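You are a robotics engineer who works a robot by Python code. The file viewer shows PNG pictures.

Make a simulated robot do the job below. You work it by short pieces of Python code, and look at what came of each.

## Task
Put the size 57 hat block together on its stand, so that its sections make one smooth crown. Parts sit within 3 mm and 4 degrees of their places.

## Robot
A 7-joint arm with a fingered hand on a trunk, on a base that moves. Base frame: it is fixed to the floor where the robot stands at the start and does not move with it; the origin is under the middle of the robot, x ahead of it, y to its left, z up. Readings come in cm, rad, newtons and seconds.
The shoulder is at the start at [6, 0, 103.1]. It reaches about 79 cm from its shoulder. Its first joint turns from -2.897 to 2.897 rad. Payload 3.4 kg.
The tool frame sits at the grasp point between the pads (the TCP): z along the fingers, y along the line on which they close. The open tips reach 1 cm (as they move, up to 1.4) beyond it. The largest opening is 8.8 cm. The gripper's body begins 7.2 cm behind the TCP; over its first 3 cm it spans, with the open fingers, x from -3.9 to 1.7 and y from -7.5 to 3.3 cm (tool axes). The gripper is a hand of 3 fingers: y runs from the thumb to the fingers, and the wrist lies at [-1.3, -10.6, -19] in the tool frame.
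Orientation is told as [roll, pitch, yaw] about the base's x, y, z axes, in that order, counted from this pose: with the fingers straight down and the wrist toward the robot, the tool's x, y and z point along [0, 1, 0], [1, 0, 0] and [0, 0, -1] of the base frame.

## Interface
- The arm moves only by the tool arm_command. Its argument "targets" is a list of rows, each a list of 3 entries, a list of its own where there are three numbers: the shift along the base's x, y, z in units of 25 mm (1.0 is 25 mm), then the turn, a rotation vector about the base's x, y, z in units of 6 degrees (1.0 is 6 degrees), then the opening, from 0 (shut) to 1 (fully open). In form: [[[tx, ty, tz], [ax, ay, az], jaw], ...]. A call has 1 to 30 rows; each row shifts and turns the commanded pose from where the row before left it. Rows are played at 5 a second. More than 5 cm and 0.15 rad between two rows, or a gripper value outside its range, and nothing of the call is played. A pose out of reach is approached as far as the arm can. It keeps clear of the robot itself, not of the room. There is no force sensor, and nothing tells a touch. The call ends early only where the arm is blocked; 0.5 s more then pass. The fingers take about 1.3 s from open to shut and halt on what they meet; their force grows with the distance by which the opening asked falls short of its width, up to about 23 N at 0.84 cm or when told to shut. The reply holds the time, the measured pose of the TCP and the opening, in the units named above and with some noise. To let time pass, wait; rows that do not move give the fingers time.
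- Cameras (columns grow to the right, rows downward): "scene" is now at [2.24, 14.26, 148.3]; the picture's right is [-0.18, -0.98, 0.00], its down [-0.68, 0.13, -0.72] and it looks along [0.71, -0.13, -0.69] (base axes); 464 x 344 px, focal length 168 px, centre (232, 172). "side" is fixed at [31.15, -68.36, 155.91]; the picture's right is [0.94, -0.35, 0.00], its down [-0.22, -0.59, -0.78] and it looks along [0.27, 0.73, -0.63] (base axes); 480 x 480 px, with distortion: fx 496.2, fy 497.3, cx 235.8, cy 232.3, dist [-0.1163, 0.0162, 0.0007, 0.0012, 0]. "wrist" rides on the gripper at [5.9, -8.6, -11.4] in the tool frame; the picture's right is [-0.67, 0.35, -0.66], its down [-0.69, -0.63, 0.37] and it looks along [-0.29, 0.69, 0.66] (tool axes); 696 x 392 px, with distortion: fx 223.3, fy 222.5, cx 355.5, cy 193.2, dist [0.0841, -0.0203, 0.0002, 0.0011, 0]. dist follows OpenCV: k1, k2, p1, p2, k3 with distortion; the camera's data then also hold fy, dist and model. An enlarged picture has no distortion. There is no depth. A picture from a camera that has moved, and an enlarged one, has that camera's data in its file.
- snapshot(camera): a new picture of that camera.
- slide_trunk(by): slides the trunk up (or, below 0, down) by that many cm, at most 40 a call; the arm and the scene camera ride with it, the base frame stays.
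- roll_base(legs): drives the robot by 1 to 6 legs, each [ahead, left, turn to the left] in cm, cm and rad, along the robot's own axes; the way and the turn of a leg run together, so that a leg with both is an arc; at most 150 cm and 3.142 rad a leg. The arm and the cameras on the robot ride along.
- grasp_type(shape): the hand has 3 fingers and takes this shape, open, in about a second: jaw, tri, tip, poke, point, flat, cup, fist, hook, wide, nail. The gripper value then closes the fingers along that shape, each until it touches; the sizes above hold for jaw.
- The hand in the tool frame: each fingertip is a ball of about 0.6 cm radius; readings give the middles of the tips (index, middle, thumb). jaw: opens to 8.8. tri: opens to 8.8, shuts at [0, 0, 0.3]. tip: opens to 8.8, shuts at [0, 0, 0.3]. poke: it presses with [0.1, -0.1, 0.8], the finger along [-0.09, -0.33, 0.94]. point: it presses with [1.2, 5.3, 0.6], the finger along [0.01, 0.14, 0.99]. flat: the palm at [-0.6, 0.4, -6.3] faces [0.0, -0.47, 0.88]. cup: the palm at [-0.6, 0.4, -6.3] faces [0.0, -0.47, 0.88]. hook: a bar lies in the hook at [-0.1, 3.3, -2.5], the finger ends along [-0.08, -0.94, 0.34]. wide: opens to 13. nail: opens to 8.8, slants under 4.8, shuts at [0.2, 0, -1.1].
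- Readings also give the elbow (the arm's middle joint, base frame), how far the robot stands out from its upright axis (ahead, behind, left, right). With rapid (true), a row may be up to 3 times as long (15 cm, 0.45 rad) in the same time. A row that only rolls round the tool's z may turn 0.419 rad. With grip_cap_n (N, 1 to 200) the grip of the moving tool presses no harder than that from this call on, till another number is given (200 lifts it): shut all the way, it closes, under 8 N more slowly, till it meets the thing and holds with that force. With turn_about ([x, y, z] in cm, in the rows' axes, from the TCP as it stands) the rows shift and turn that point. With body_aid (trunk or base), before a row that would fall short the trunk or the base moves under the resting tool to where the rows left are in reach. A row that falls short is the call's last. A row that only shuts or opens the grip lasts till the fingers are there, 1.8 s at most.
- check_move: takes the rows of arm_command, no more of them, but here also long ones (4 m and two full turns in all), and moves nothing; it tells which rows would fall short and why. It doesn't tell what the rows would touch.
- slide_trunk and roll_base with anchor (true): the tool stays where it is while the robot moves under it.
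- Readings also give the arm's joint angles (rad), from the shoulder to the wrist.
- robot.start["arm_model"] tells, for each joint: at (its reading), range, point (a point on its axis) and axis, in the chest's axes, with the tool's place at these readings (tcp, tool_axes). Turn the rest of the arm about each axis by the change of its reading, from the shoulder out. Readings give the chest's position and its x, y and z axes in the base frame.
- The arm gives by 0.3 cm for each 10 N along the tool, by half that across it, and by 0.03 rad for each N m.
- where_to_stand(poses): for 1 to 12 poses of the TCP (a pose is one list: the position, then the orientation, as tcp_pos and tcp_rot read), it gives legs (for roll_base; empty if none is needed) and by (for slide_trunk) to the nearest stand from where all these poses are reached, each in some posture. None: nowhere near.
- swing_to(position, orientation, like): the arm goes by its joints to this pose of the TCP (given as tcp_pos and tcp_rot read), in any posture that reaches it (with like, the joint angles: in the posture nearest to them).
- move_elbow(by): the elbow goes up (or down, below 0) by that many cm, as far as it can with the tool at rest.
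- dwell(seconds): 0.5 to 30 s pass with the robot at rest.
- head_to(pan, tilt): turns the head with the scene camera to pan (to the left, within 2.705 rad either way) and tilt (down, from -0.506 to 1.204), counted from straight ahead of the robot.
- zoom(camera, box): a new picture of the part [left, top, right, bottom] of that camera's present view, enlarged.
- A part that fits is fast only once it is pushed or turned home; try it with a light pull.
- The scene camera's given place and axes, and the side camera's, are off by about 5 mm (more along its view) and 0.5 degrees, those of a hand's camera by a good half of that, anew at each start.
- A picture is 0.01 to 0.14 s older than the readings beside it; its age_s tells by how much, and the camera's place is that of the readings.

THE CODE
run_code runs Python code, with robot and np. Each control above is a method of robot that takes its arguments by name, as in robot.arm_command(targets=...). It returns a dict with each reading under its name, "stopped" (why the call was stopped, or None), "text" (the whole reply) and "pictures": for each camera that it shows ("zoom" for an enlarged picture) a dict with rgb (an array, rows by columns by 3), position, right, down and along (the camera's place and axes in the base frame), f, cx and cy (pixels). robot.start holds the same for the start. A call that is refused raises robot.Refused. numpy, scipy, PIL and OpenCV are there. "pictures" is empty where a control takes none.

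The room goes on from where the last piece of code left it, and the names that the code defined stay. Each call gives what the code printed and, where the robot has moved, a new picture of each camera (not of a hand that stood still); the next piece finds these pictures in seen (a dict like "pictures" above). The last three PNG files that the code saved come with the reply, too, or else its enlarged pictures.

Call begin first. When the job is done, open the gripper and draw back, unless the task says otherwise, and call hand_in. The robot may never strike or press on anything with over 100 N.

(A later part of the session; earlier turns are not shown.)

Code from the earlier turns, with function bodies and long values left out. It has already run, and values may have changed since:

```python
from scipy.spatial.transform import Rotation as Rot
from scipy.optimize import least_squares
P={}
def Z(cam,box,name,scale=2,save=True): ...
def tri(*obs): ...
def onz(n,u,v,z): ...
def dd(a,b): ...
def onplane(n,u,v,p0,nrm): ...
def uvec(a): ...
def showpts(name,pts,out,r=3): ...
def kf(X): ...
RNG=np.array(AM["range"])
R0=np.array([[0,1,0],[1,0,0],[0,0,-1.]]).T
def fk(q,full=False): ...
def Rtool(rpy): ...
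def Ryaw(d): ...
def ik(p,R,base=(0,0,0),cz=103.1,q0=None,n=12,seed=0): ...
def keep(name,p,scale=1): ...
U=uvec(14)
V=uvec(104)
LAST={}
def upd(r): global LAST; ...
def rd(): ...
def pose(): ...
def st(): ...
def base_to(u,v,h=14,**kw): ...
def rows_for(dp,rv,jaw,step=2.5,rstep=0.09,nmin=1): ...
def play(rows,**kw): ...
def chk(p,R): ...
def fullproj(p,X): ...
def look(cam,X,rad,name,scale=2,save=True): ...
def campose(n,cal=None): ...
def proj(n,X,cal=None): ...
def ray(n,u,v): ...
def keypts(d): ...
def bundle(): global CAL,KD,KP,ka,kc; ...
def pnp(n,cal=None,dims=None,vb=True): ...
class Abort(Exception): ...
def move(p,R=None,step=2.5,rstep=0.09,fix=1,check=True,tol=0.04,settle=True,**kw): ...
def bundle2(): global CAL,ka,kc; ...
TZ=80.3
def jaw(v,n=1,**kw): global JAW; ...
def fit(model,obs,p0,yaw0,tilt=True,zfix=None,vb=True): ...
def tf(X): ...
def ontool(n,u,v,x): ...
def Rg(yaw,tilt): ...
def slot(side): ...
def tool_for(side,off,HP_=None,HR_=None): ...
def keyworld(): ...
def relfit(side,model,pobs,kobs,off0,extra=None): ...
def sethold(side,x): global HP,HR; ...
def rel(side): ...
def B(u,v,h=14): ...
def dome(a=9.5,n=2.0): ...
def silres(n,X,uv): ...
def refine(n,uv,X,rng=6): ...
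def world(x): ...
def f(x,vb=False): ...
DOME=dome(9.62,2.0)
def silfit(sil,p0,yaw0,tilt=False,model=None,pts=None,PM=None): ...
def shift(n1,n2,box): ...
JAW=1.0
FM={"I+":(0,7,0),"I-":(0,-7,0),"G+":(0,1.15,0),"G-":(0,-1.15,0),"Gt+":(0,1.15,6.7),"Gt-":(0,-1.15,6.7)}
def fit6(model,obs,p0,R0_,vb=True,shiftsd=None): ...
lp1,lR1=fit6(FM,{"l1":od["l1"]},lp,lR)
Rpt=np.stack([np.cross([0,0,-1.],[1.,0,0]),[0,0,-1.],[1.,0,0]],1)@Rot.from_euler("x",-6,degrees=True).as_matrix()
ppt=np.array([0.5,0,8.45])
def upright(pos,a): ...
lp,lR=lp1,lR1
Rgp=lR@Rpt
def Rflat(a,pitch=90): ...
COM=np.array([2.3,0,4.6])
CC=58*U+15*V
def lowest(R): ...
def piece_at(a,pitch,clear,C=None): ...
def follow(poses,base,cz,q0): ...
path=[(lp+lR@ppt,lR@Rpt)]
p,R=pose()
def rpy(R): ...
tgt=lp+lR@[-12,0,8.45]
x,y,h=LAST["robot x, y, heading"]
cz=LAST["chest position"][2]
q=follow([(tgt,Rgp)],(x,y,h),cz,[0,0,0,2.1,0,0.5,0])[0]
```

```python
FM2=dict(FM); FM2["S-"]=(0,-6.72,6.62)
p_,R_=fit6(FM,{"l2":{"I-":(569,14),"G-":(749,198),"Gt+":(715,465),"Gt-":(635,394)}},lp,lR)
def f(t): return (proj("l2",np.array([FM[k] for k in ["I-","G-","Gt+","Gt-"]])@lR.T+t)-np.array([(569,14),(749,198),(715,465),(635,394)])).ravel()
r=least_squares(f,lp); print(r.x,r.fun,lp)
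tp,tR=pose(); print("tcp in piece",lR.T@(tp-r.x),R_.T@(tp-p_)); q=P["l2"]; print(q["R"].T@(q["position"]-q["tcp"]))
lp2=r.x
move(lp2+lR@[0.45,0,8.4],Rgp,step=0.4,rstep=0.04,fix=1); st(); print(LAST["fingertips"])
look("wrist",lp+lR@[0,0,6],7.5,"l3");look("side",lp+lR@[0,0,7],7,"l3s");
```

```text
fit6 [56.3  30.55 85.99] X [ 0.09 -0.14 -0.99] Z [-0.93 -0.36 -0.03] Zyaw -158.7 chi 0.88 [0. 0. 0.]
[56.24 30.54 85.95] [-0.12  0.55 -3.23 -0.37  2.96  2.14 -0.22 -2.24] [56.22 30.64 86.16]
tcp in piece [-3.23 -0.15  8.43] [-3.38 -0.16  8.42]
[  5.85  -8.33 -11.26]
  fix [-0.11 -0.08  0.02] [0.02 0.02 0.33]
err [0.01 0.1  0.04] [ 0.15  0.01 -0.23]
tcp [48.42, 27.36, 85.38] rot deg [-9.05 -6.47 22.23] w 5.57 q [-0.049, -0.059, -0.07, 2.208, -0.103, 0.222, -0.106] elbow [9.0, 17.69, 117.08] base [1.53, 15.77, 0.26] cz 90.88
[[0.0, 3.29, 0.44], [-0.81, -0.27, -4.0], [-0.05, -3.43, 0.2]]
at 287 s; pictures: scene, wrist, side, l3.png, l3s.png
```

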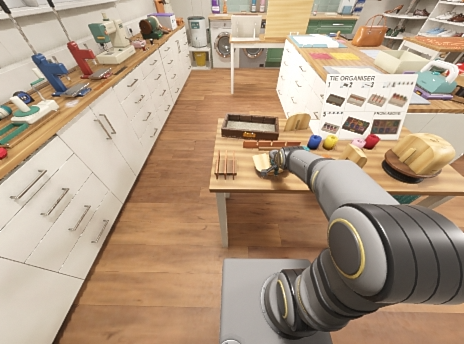

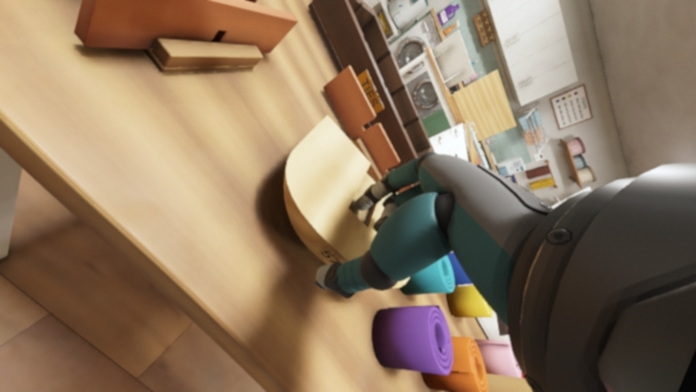

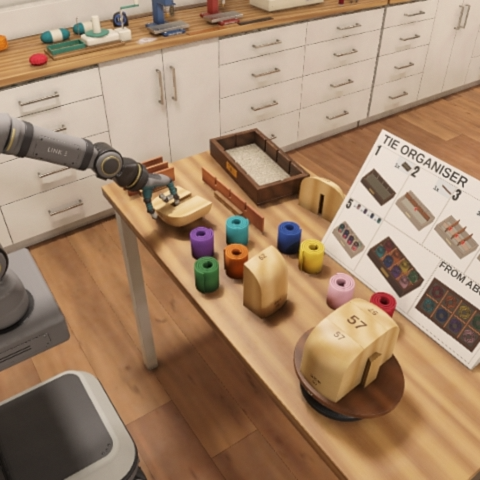

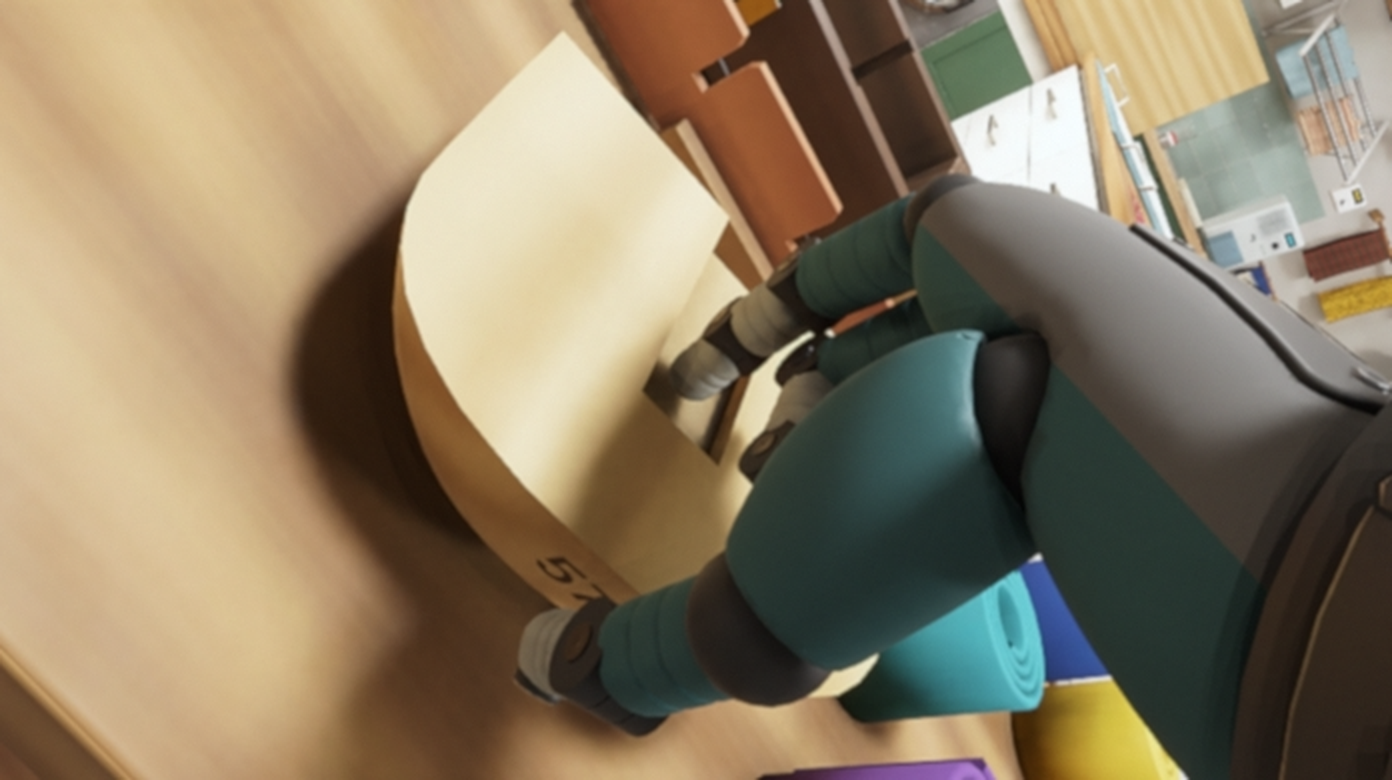

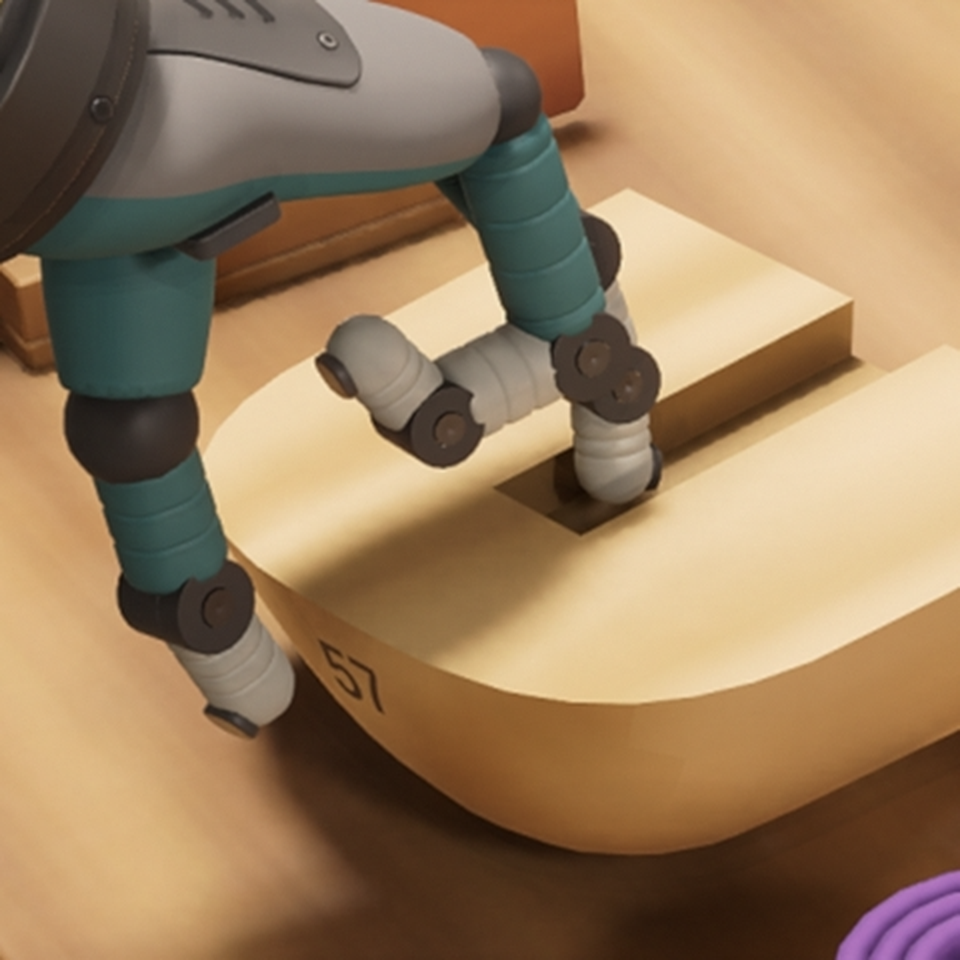

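```python
def fit_t(n,o,model,R,p0):
    def f(t): return (proj(n,np.array([model[k] for k in o],float)@R.T+t)-np.array(list(o.values()))).ravel()
    r=least_squares(f,p0); print(n,r.x,r.fun.round(1)); return r.x
def tri_local(items):
    A=np.zeros((3,3)); b=np.zeros(3); L=[]
    for n,uv,p,R in items:
        o,d=ray(n,*uv); o=R.T@(o-p); d=R.T@d; M=np.eye(3)-np.outer(d,d); A+=M; b+=M@o; L.append((o,M))
    X=np.linalg.solve(A,b); return X,[round(float(np.linalg.norm(M@(X-o))),2) for o,M in L]
ps=fit_t("l3s",{"G-":(853,301),"Gt-":(495,487),"Gt+":(581,534),"I-":(628,188),"G+":(944,345)},FM,lR,lp2)
pw=fit_t("l3",{"I-":(563,32),"G-":(729,217),"Gt+":(718,466),"Gt-":(642,391)},FM,lR,lp2)
print("index",tri_local([("l3s",(613,465),ps,lR),("l3",(698,374),pw,lR)]))
print("thumb",tri_local([("l3s",(255,687),ps,lR),("l3",(556,655),pw,lR)]))
tp,tR=pose()
for t in LAST["fingertips"]: print(lR.T@(tp+tR@np.array(t)-pw))
print("floor",lR.T@(onplane("l3s",852,355,ps,lR[:,2])-ps))
```

```text
l3s [56.43 28.74 87.16] [ 2.6  3.4 -6.8 -7.8 -3.  -5.3  3.9  5.   3.6  5.2]
l3 [56.19 30.59 85.92] [-1.7  0.2 -3.3  1.2  3.2  1.2  0.9 -2.3]
index (array([ 0.05, -0.14,  5.17]), [0.04, 0.04])
thumb (array([ 0.81, -0.1 , 11.63]), [0.0, 0.0])
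[0.57 0.14 5.1 ]
[-3.47  0.96  9.1 ]
[ 1.03  0.22 11.81]
floor [ 0.98 -1.5  -0.  ]
at 287 s; pictures: none, as the robot has not moved
```

```python
tp,tR=pose()
move(tp+lR@[0.5,0.1,0.0],Rgp,step=0.15,fix=0); st()
look("side",lp+lR@[0,0,7],7,"l4s");
jaw(0.1,grip_cap_n=5); jaw(0.0,grip_cap_n=18); st()
look("wrist",lp+lR@[0,0,6],7.5,"l5");look("side",lp+lR@[0,0,7],7,"l5s");
```

```text
err [ 0.12 -0.12 -0.03] [-0.3   0.07 -0.11]
tcp [48.37, 27.32, 84.93] rot deg [-8.65 -6.7  22.06] w 5.57 q [-0.058, -0.051, -0.087, 2.213, -0.051, 0.204, -0.159] elbow [9.07, 17.97, 117.18] base [1.53, 15.77, 0.26] cz 90.88
jaw 0.1 w 2.61 [[-0.01, 1.99, 0.35], [-0.73, -0.3, -4.62], [0.0, -2.17, 0.24]]
jaw 0.0 w 2.48 [[-0.03, 1.96, 0.34], [-0.76, -0.24, -4.93], [-0.04, -2.15, 0.23]]
tcp [48.45, 27.42, 84.92] rot deg [-8.65 -6.99 22.17] w 2.48 q [-0.058, -0.054, -0.087, 2.217, -0.049, 0.199, -0.162] elbow [9.28, 17.73, 116.95] base [1.53, 15.77, 0.26] cz 90.89
at 292 s; pictures: scene, wrist, side, l4s.png, l5.png, l5s.png
```

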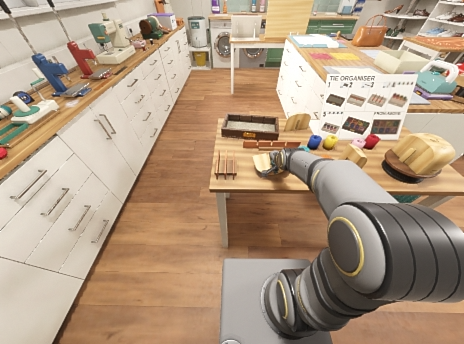

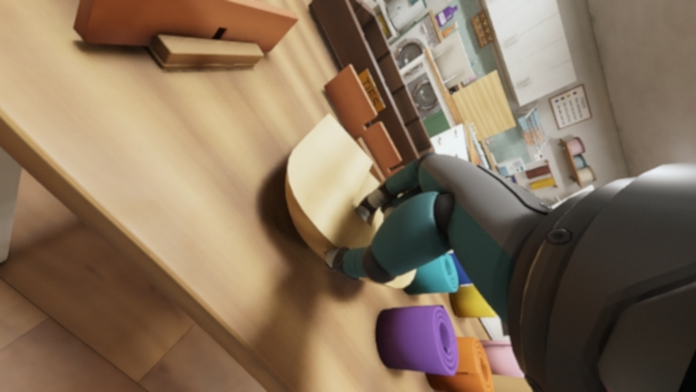

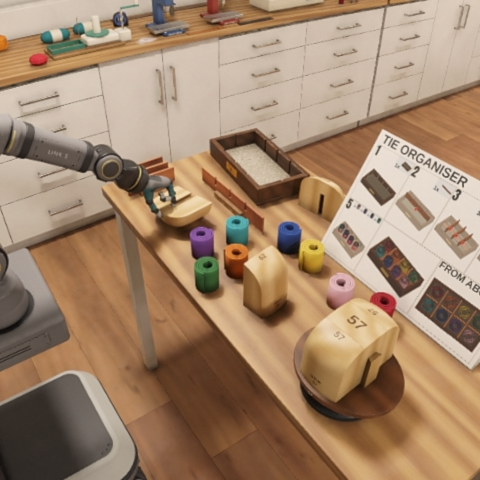

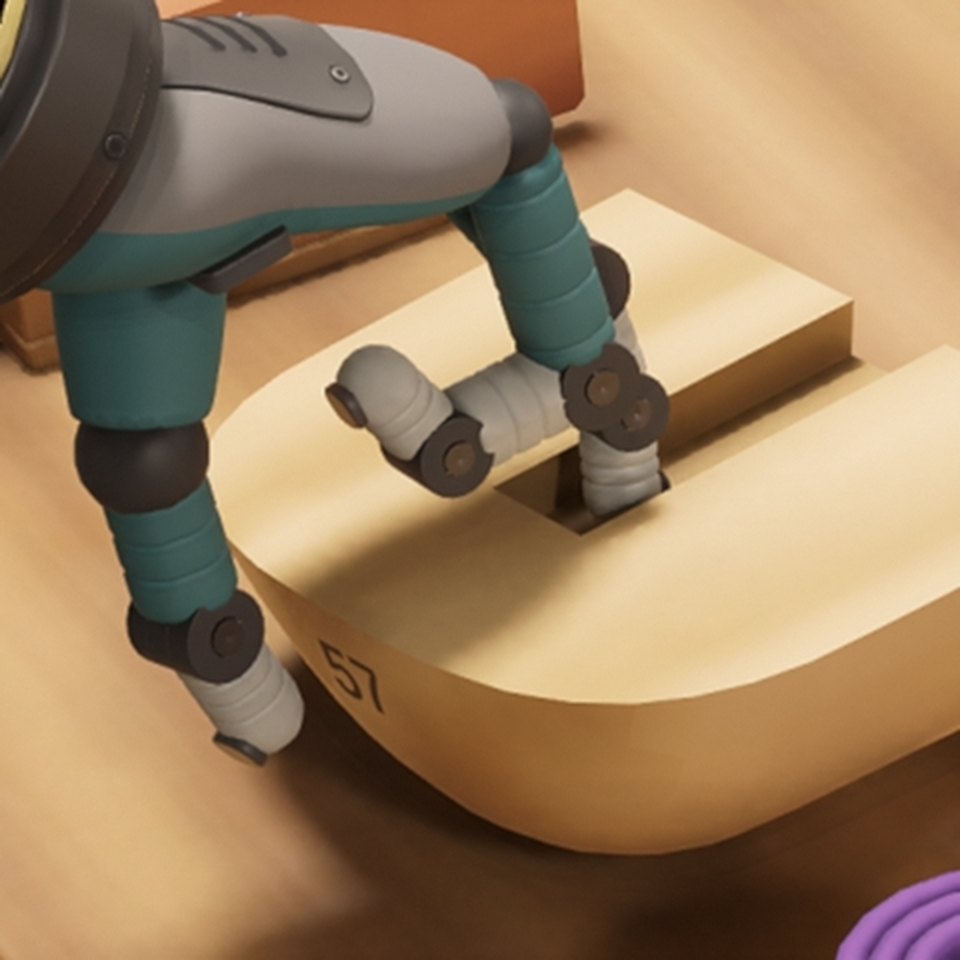

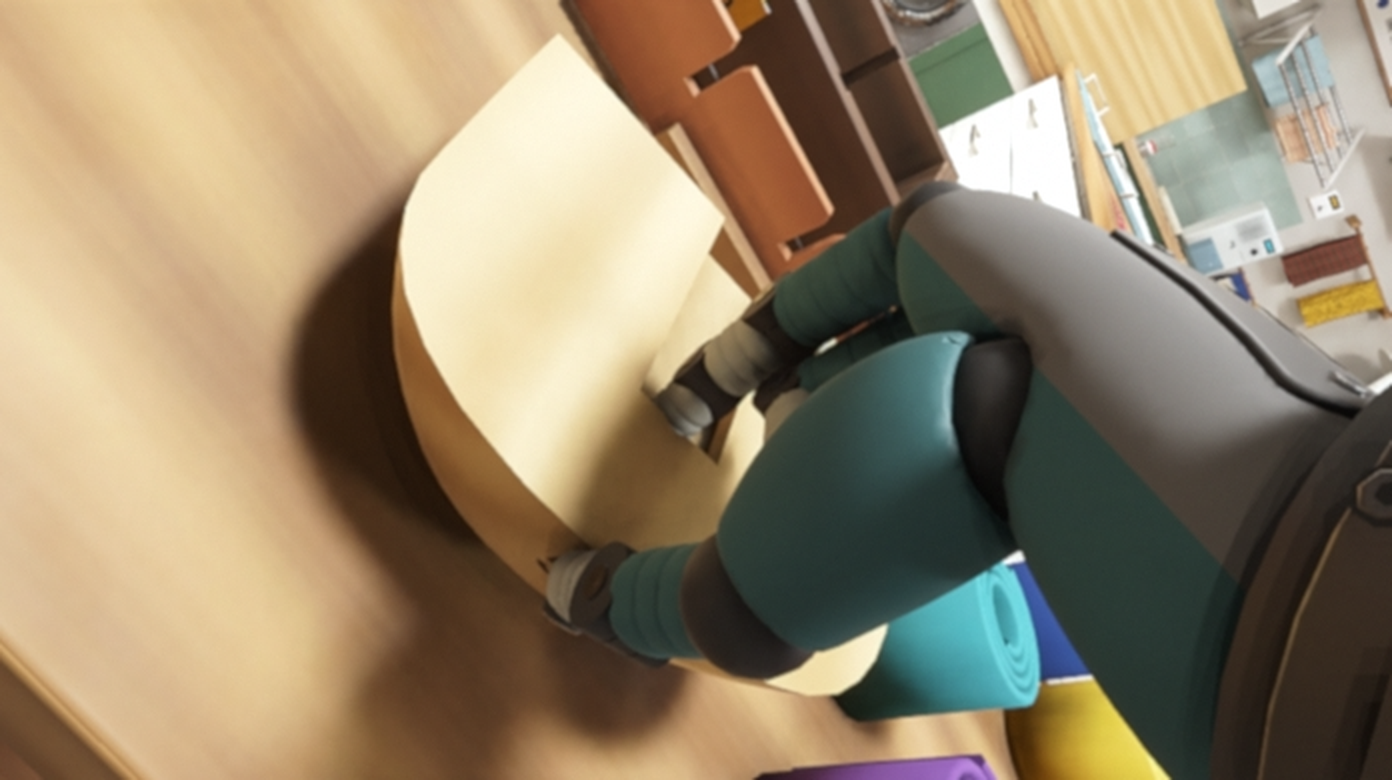

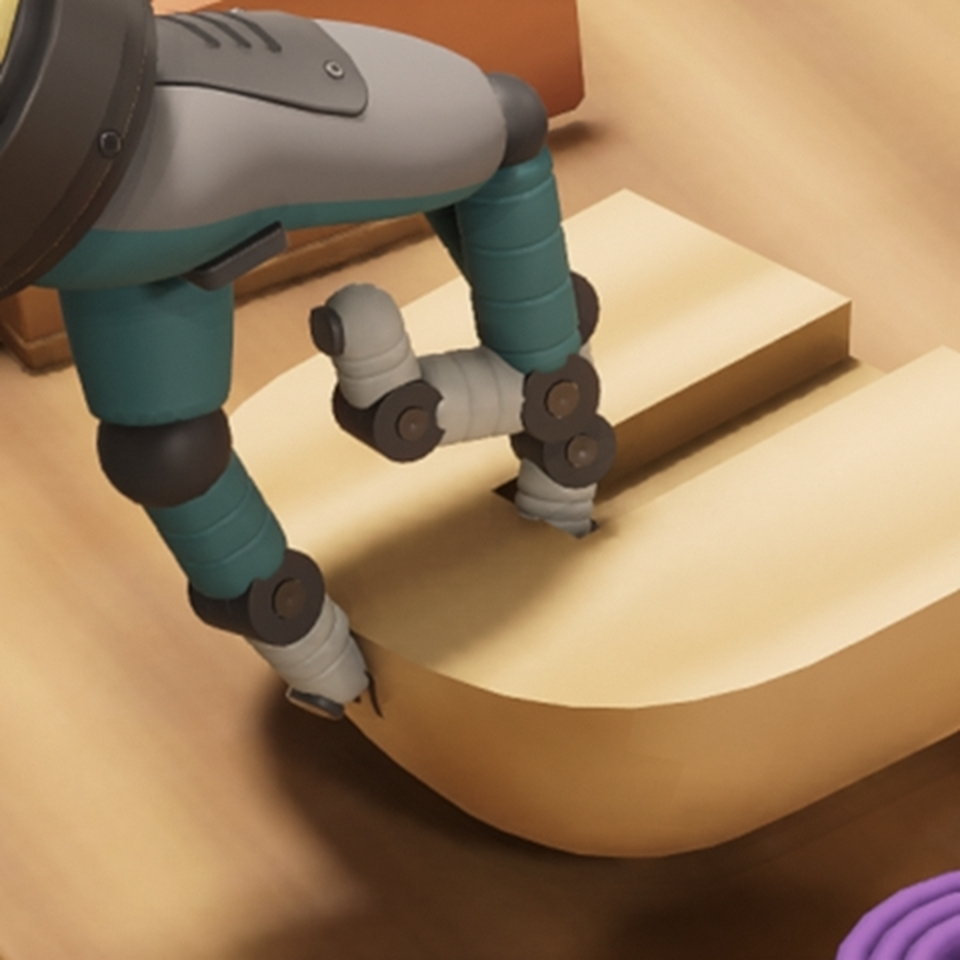

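```python
tp,tR=pose()
move(tp+[0,0,1.2],tR,step=0.15,fix=0); st(); print(LAST["fingertips"])
look("wrist",lp+lR@[-1,0,6],7.5,"l6");look("side",lp+lR@[0,0,6],9,"l6s");
```

```text
err [0.07 0.08 0.14] [ 0.05 -0.41  0.04]
tcp [48.38, 27.34, 85.98] rot deg [-8.54 -6.59 22.12] w 2.48 q [-0.058, -0.073, -0.087, 2.197, -0.051, 0.246, -0.162] elbow [8.78, 17.66, 117.08] base [1.53, 15.77, 0.26] cz 90.88
[[-0.05, 1.93, 0.4], [-0.76, -0.24, -4.93], [-0.12, -2.17, 0.13]]
at 294 s; pictures: scene, wrist, side, l6.png, l6s.png
```

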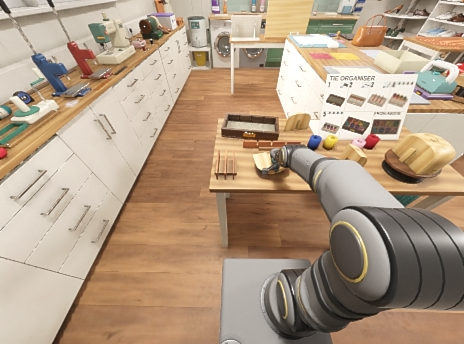

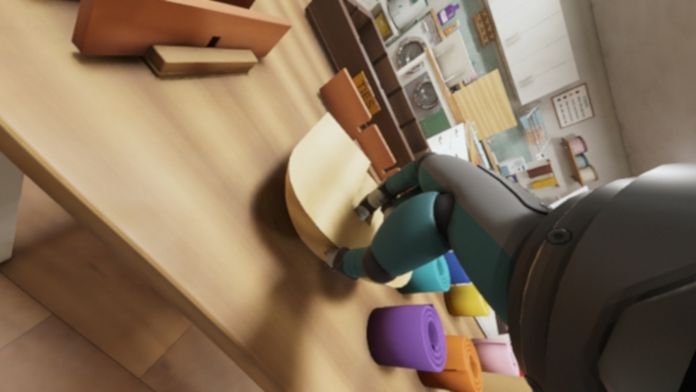

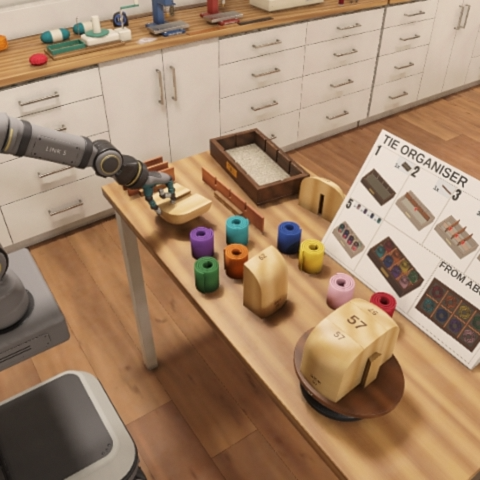

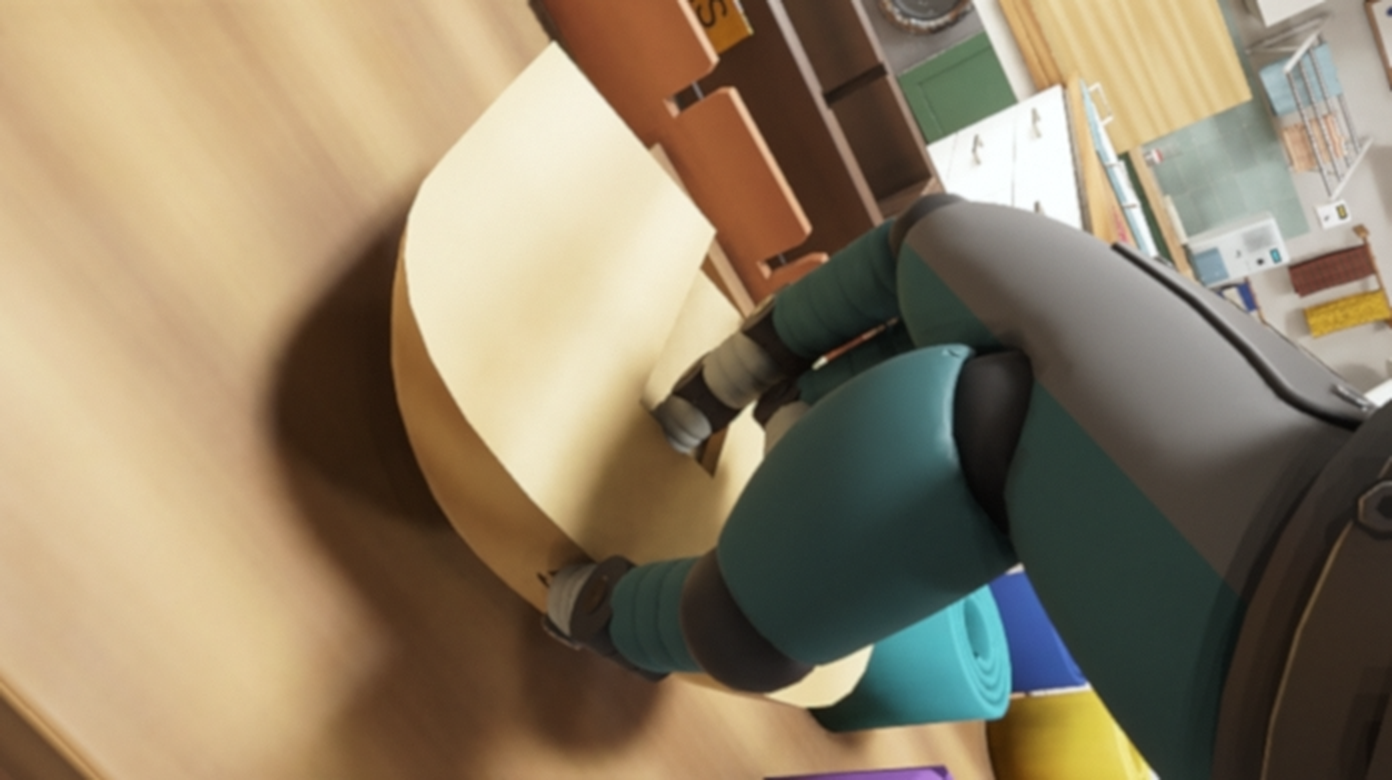

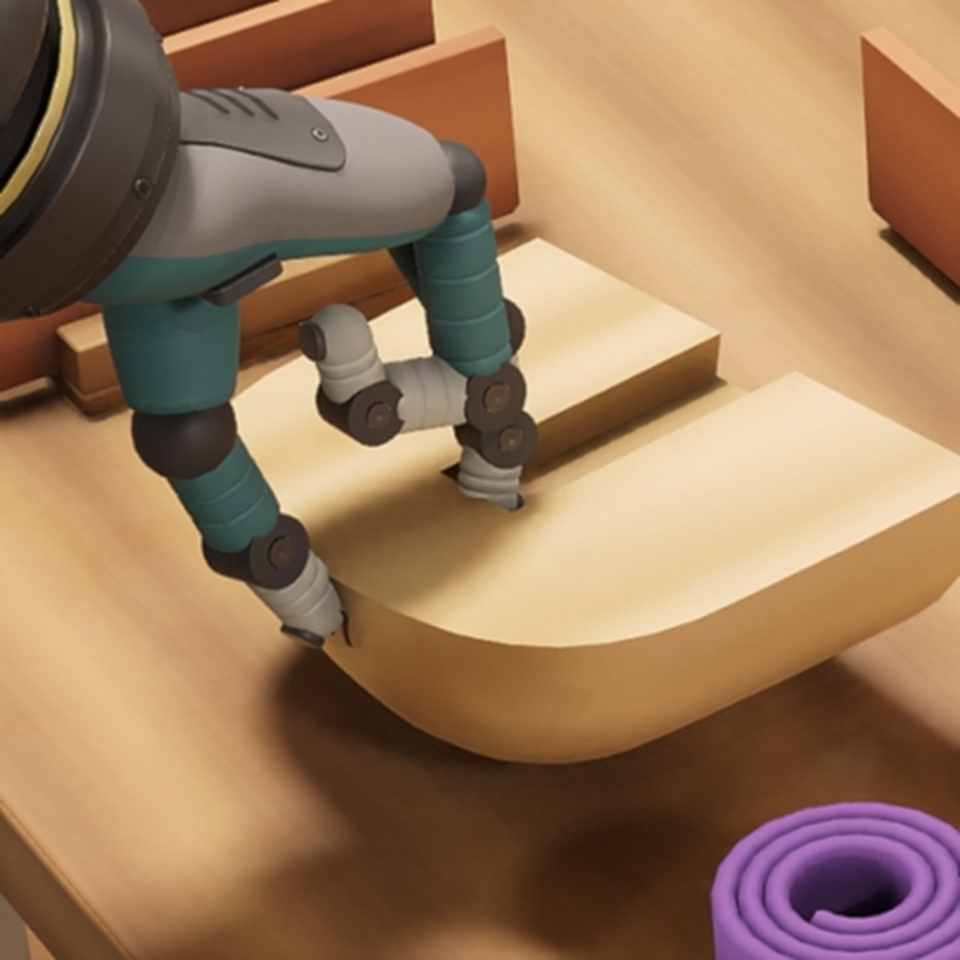

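```python
tp,tR=pose()
pp=pw+[0,0,1.06]; HP,HR=tR.T@(pp-tp),tR.T@lR
def tool_of(pp,pR): R=pR@HR.T; return pp-R@HP,R
def piece_now(): tp,tR=pose(); return tp+tR@HP,tR@HR
def path_rows(poses):
    p0,Rc=pose(); rows=[]
    for p,R in poses:
        rows.append([list(map(float,(p-p0)/2.5)),list(map(float,np.degrees(Rot.from_matrix(R@Rc.T).as_rotvec())/6)),float(JAW)]); p0,Rc=p,R
    return rows
def run_path(poses,wmin):
    for i in range(0,len(poses),30):
        rows=path_rows(poses[i:i+30])
        c=robot.check_move(targets=rows)
        if "every row is in reach" not in c["text"]: raise Abort(c["text"])
        r=upd(robot.arm_command(targets=rows))
        if r.get("stopped"): raise Abort(r["text"])
        if LAST["gripper_width"]<wmin: raise Abort("width %s"%LAST["gripper_width"])
    rd(); st()
def interp_piece(p1,R1,n,clear=None,ease=True):
    p0,R0_=piece_now(); c0=p0+R0_@COM; c1=p1+R1@COM; rv=Rot.from_matrix(R1@R0_.T).as_rotvec(); out=[]
    for k in range(1,n+1):
        s=k/n
        if ease: s=0.5*s+0.5*(3*s*s-2*s**3)
        R=Rot.from_rotvec(rv*s).as_matrix()@R0_; p=c0+(c1-c0)*s-R@COM
        if clear is not None: p[2]=TZ+clear-lowest(R)
        out.append(tool_of(p,R))
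    return out
p0_,R0__=piece_now(); print("clear now",p0_[2]+lowest(R0__)-TZ,(p0_+R0__@COM)@U,(p0_+R0__@COM)@V)
CC=58.5*U+15.5*V
run_path(interp_piece(*piece_at(243,90,1.0),25),2.0)
run_path(interp_piece(*piece_at(284,85,1.0),25),2.0)
pp,pR=piece_now()
look("wrist",pp+pR@[0,0,6],7.5,"l7");look("side",pp+pR@[2,0,5],10,"l7s");
```

```text
clear now 1.0500137217021432 57.42455988823111 15.176091034353279
tcp [51.52, 25.59, 86.07] rot deg [-0.06 -6.19 62.97] w 2.48 q [0.03, 0.305, -0.368, 1.752, 0.983, 1.045, -1.709] elbow [18.17, 18.82, 114.77] base [1.53, 15.77, 0.26] cz 90.88
tcp [53.84, 25.57, 86.78] rot deg [  0.52  -1.32 104.39] w 2.41 q [0.15, 0.731, -0.265, 1.051, 0.792, 1.653, -1.977] elbow [26.9, 18.54, 107.78] base [1.53, 15.77, 0.26] cz 90.83
at 307 s; pictures: scene, wrist, side, l7.png, l7s.png
```

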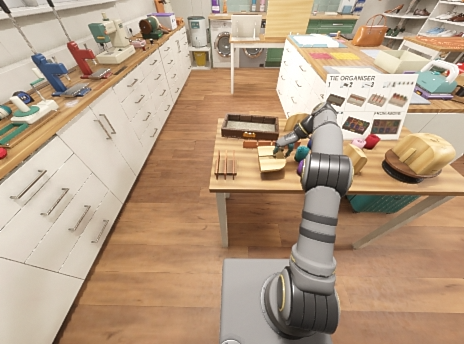

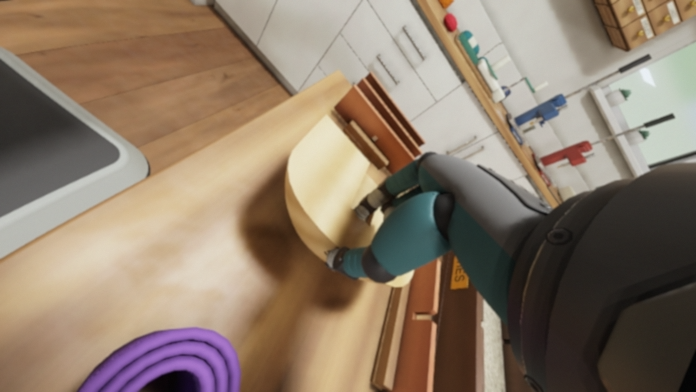

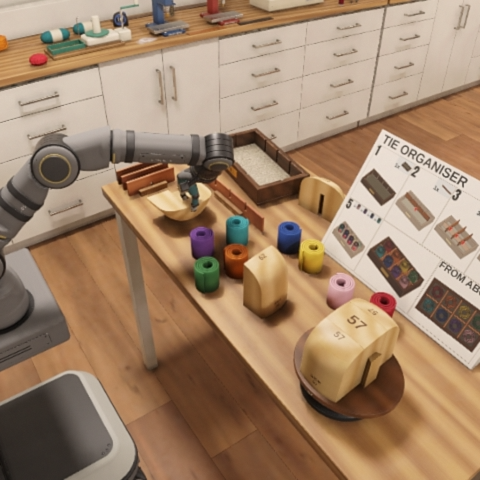

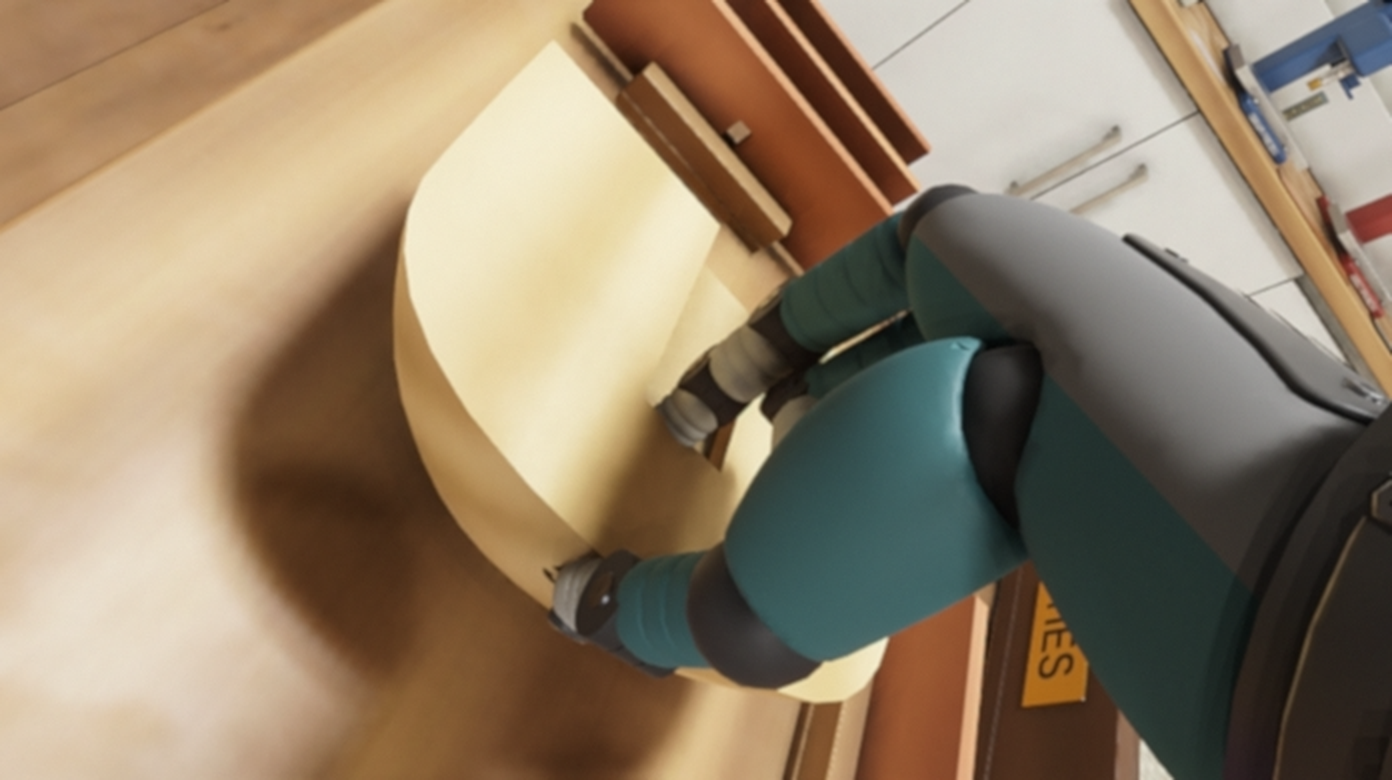

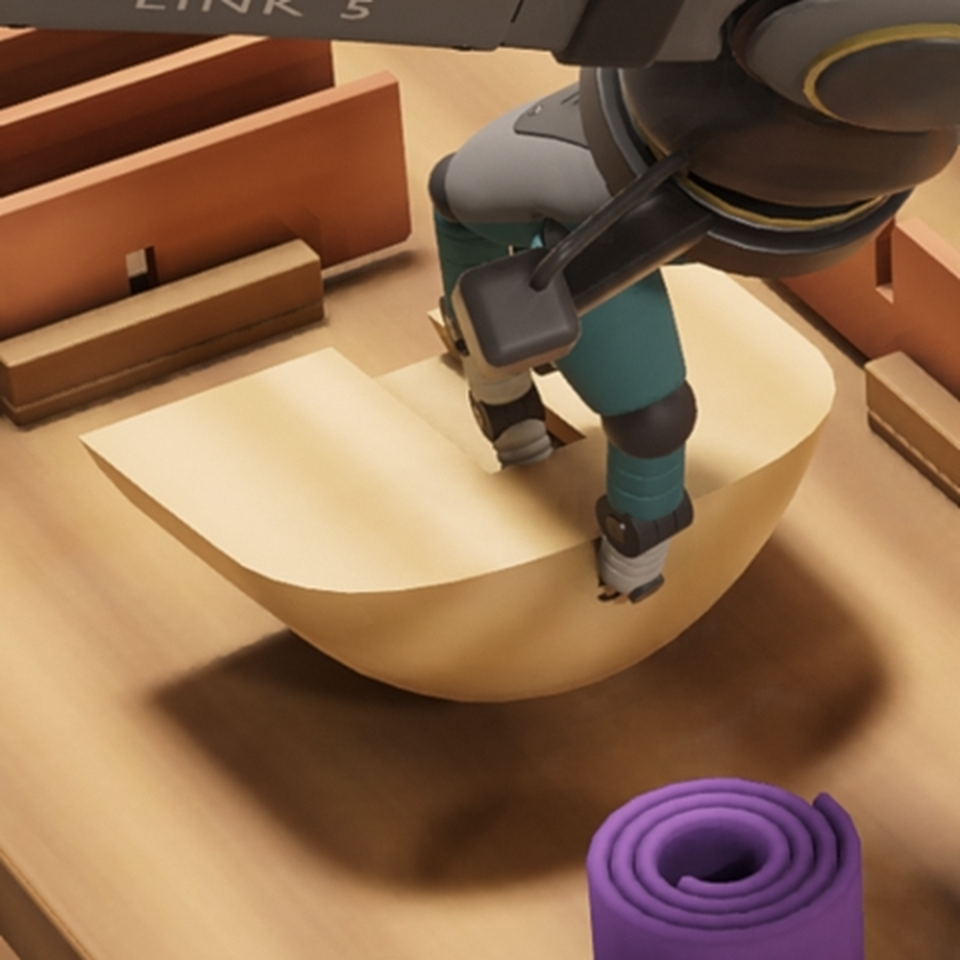

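```python
CC=58.5*U+14.5*V
run_path(interp_piece(*piece_at(284,45,0.8),28,clear=0.8),2.0)
pp,pR=piece_now(); look("wrist",pp+pR@[0,0,6],7.5,"l8")
run_path(interp_piece(*piece_at(284,3,0.8),28,clear=0.8),2.0)
pp,pR=piece_now(); print(LAST["fingertips"])
look("wrist",pp+pR@[0,0,5],8.5,"l9");look("side",pp+pR@[0,0,5],10,"l9s");
```

```text
tcp [53.65, 26.59, 90.4] rot deg [  0.46  39.25 103.93] w 2.37 q [-0.271, 0.637, -0.447, 1.031, 0.222, 1.525, -1.663] elbow [23.59, 25.04, 109.99] base [1.53, 15.77, 0.26] cz 90.83
tcp [53.13, 29.43, 89.81] rot deg [  0.8   80.9  104.51] w 2.37 q [-0.642, 0.867, -0.614, 0.993, -0.291, 1.552, -1.347] elbow [22.41, 33.22, 105.68] base [1.53, 15.77, 0.26] cz 90.83
[[-0.05, 1.93, 0.4], [-0.76, -0.24, -4.93], [-0.09, -2.02, 0.17]]
at 320 s; pictures: scene, wrist, side, l8.png, l9.png, l9s.png
```

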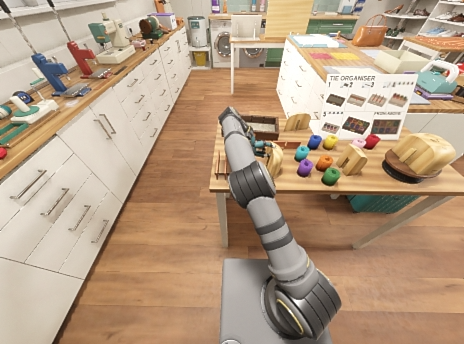

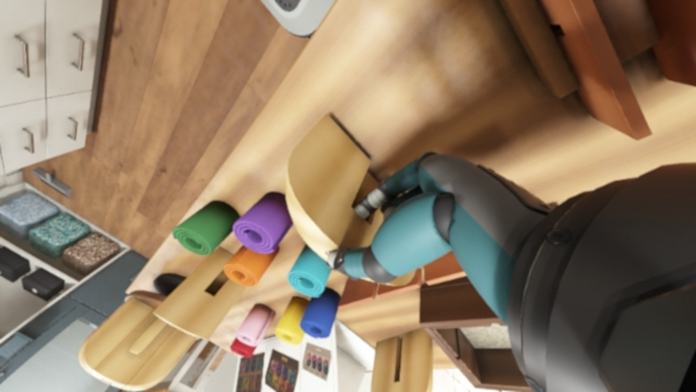

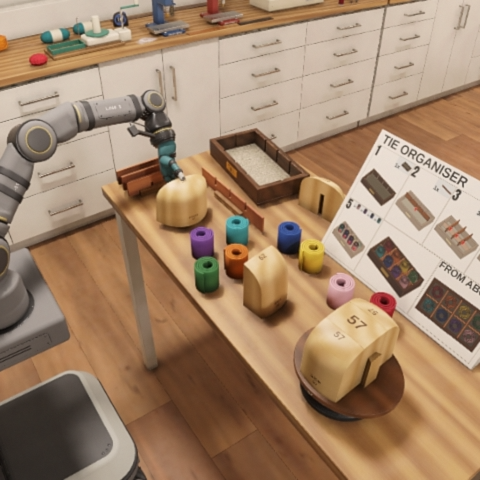

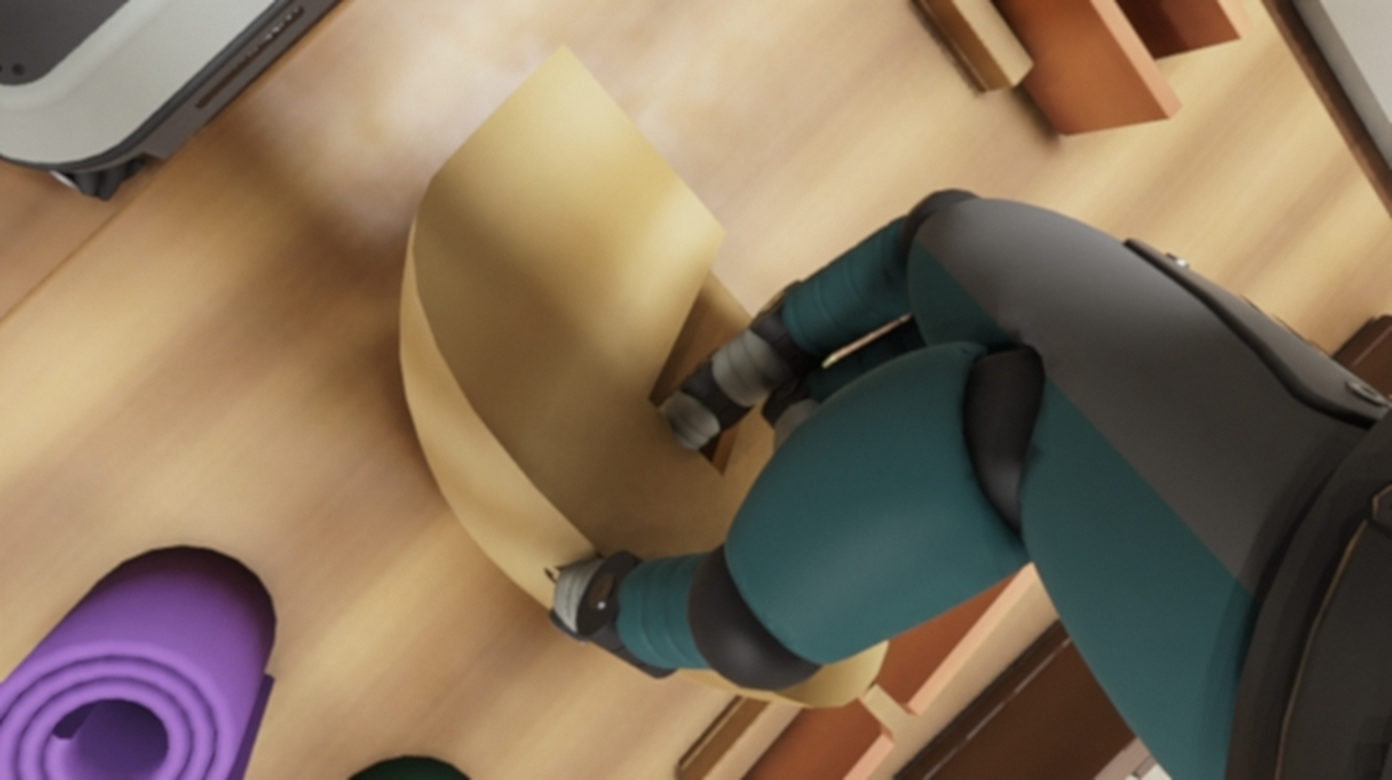

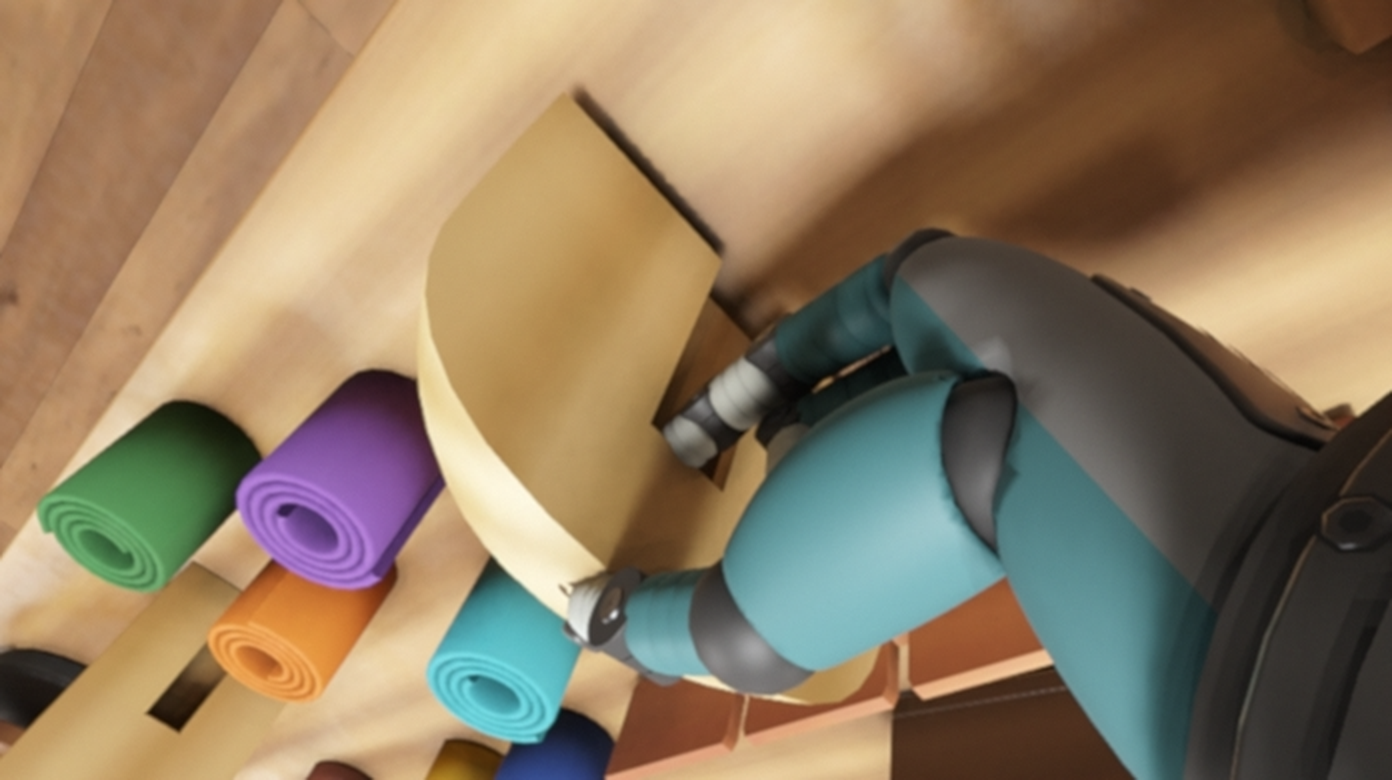

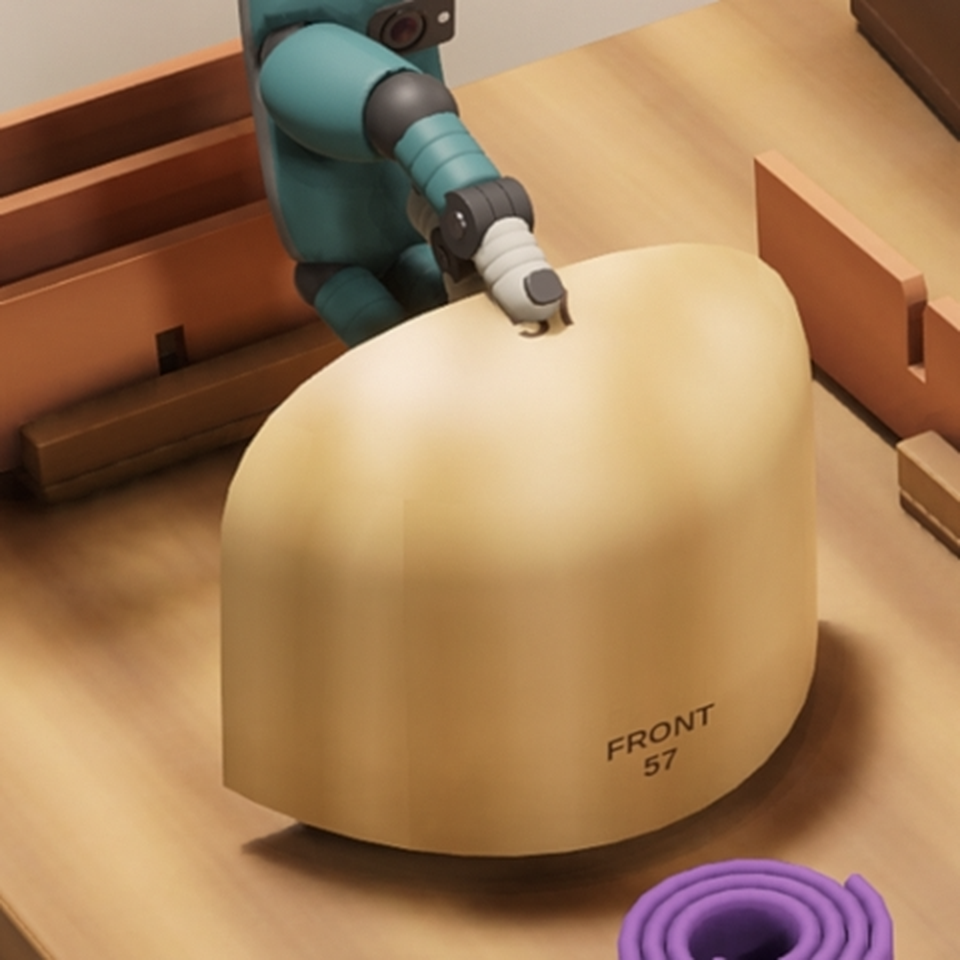

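```python
run_path(interp_piece(*piece_at(284,0,-0.05),10),2.0)
jaw(0.45); jaw(0.6)
pp,pR=piece_now()
tp,tR=pose(); move(tp+1.8*V+[0,0,0.1],tR,step=0.4,fix=0)
move(tp+3.2*V+[0,0,9],tR,step=0.8,fix=0); st()
look("wrist",pp+pR@[0,0,5],9,"m1");look("side",pp+pR@[0,0,5],10,"m1s");
```

```text
tcp [52.97, 29.46, 88.68] rot deg [  1.09  83.71 104.62] w 2.37 q [-0.667, 0.895, -0.621, 1.019, -0.318, 1.536, -1.312] elbow [22.0, 33.49, 105.04] base [1.53, 15.77, 0.26] cz 90.83
jaw 0.45 w 3.97 [[0.01, 2.58, 0.46], [-0.78, -0.32, -4.0], [0.08, -2.68, 0.17]]
jaw 0.6 w 5.19 [[-0.06, 3.17, 0.43], [-0.78, -0.32, -4.0], [0.05, -3.35, 0.12]]
err [-0.1  -0.16 -0.13] [-0.05 -0.03  0.11]
err [0.2  0.09 0.16] [ 0.06  0.   -0.  ]
tcp [52.01, 32.45, 97.49] rot deg [  1.09  83.82 104.68] w 5.21 q [-0.602, 0.939, -0.606, 0.613, -0.332, 1.85, -1.449] elbow [23.3, 33.29, 104.19] base [1.53, 15.77, 0.26] cz 90.83
at 331 s; pictures: scene, wrist, side, m1.png, m1s.png
```

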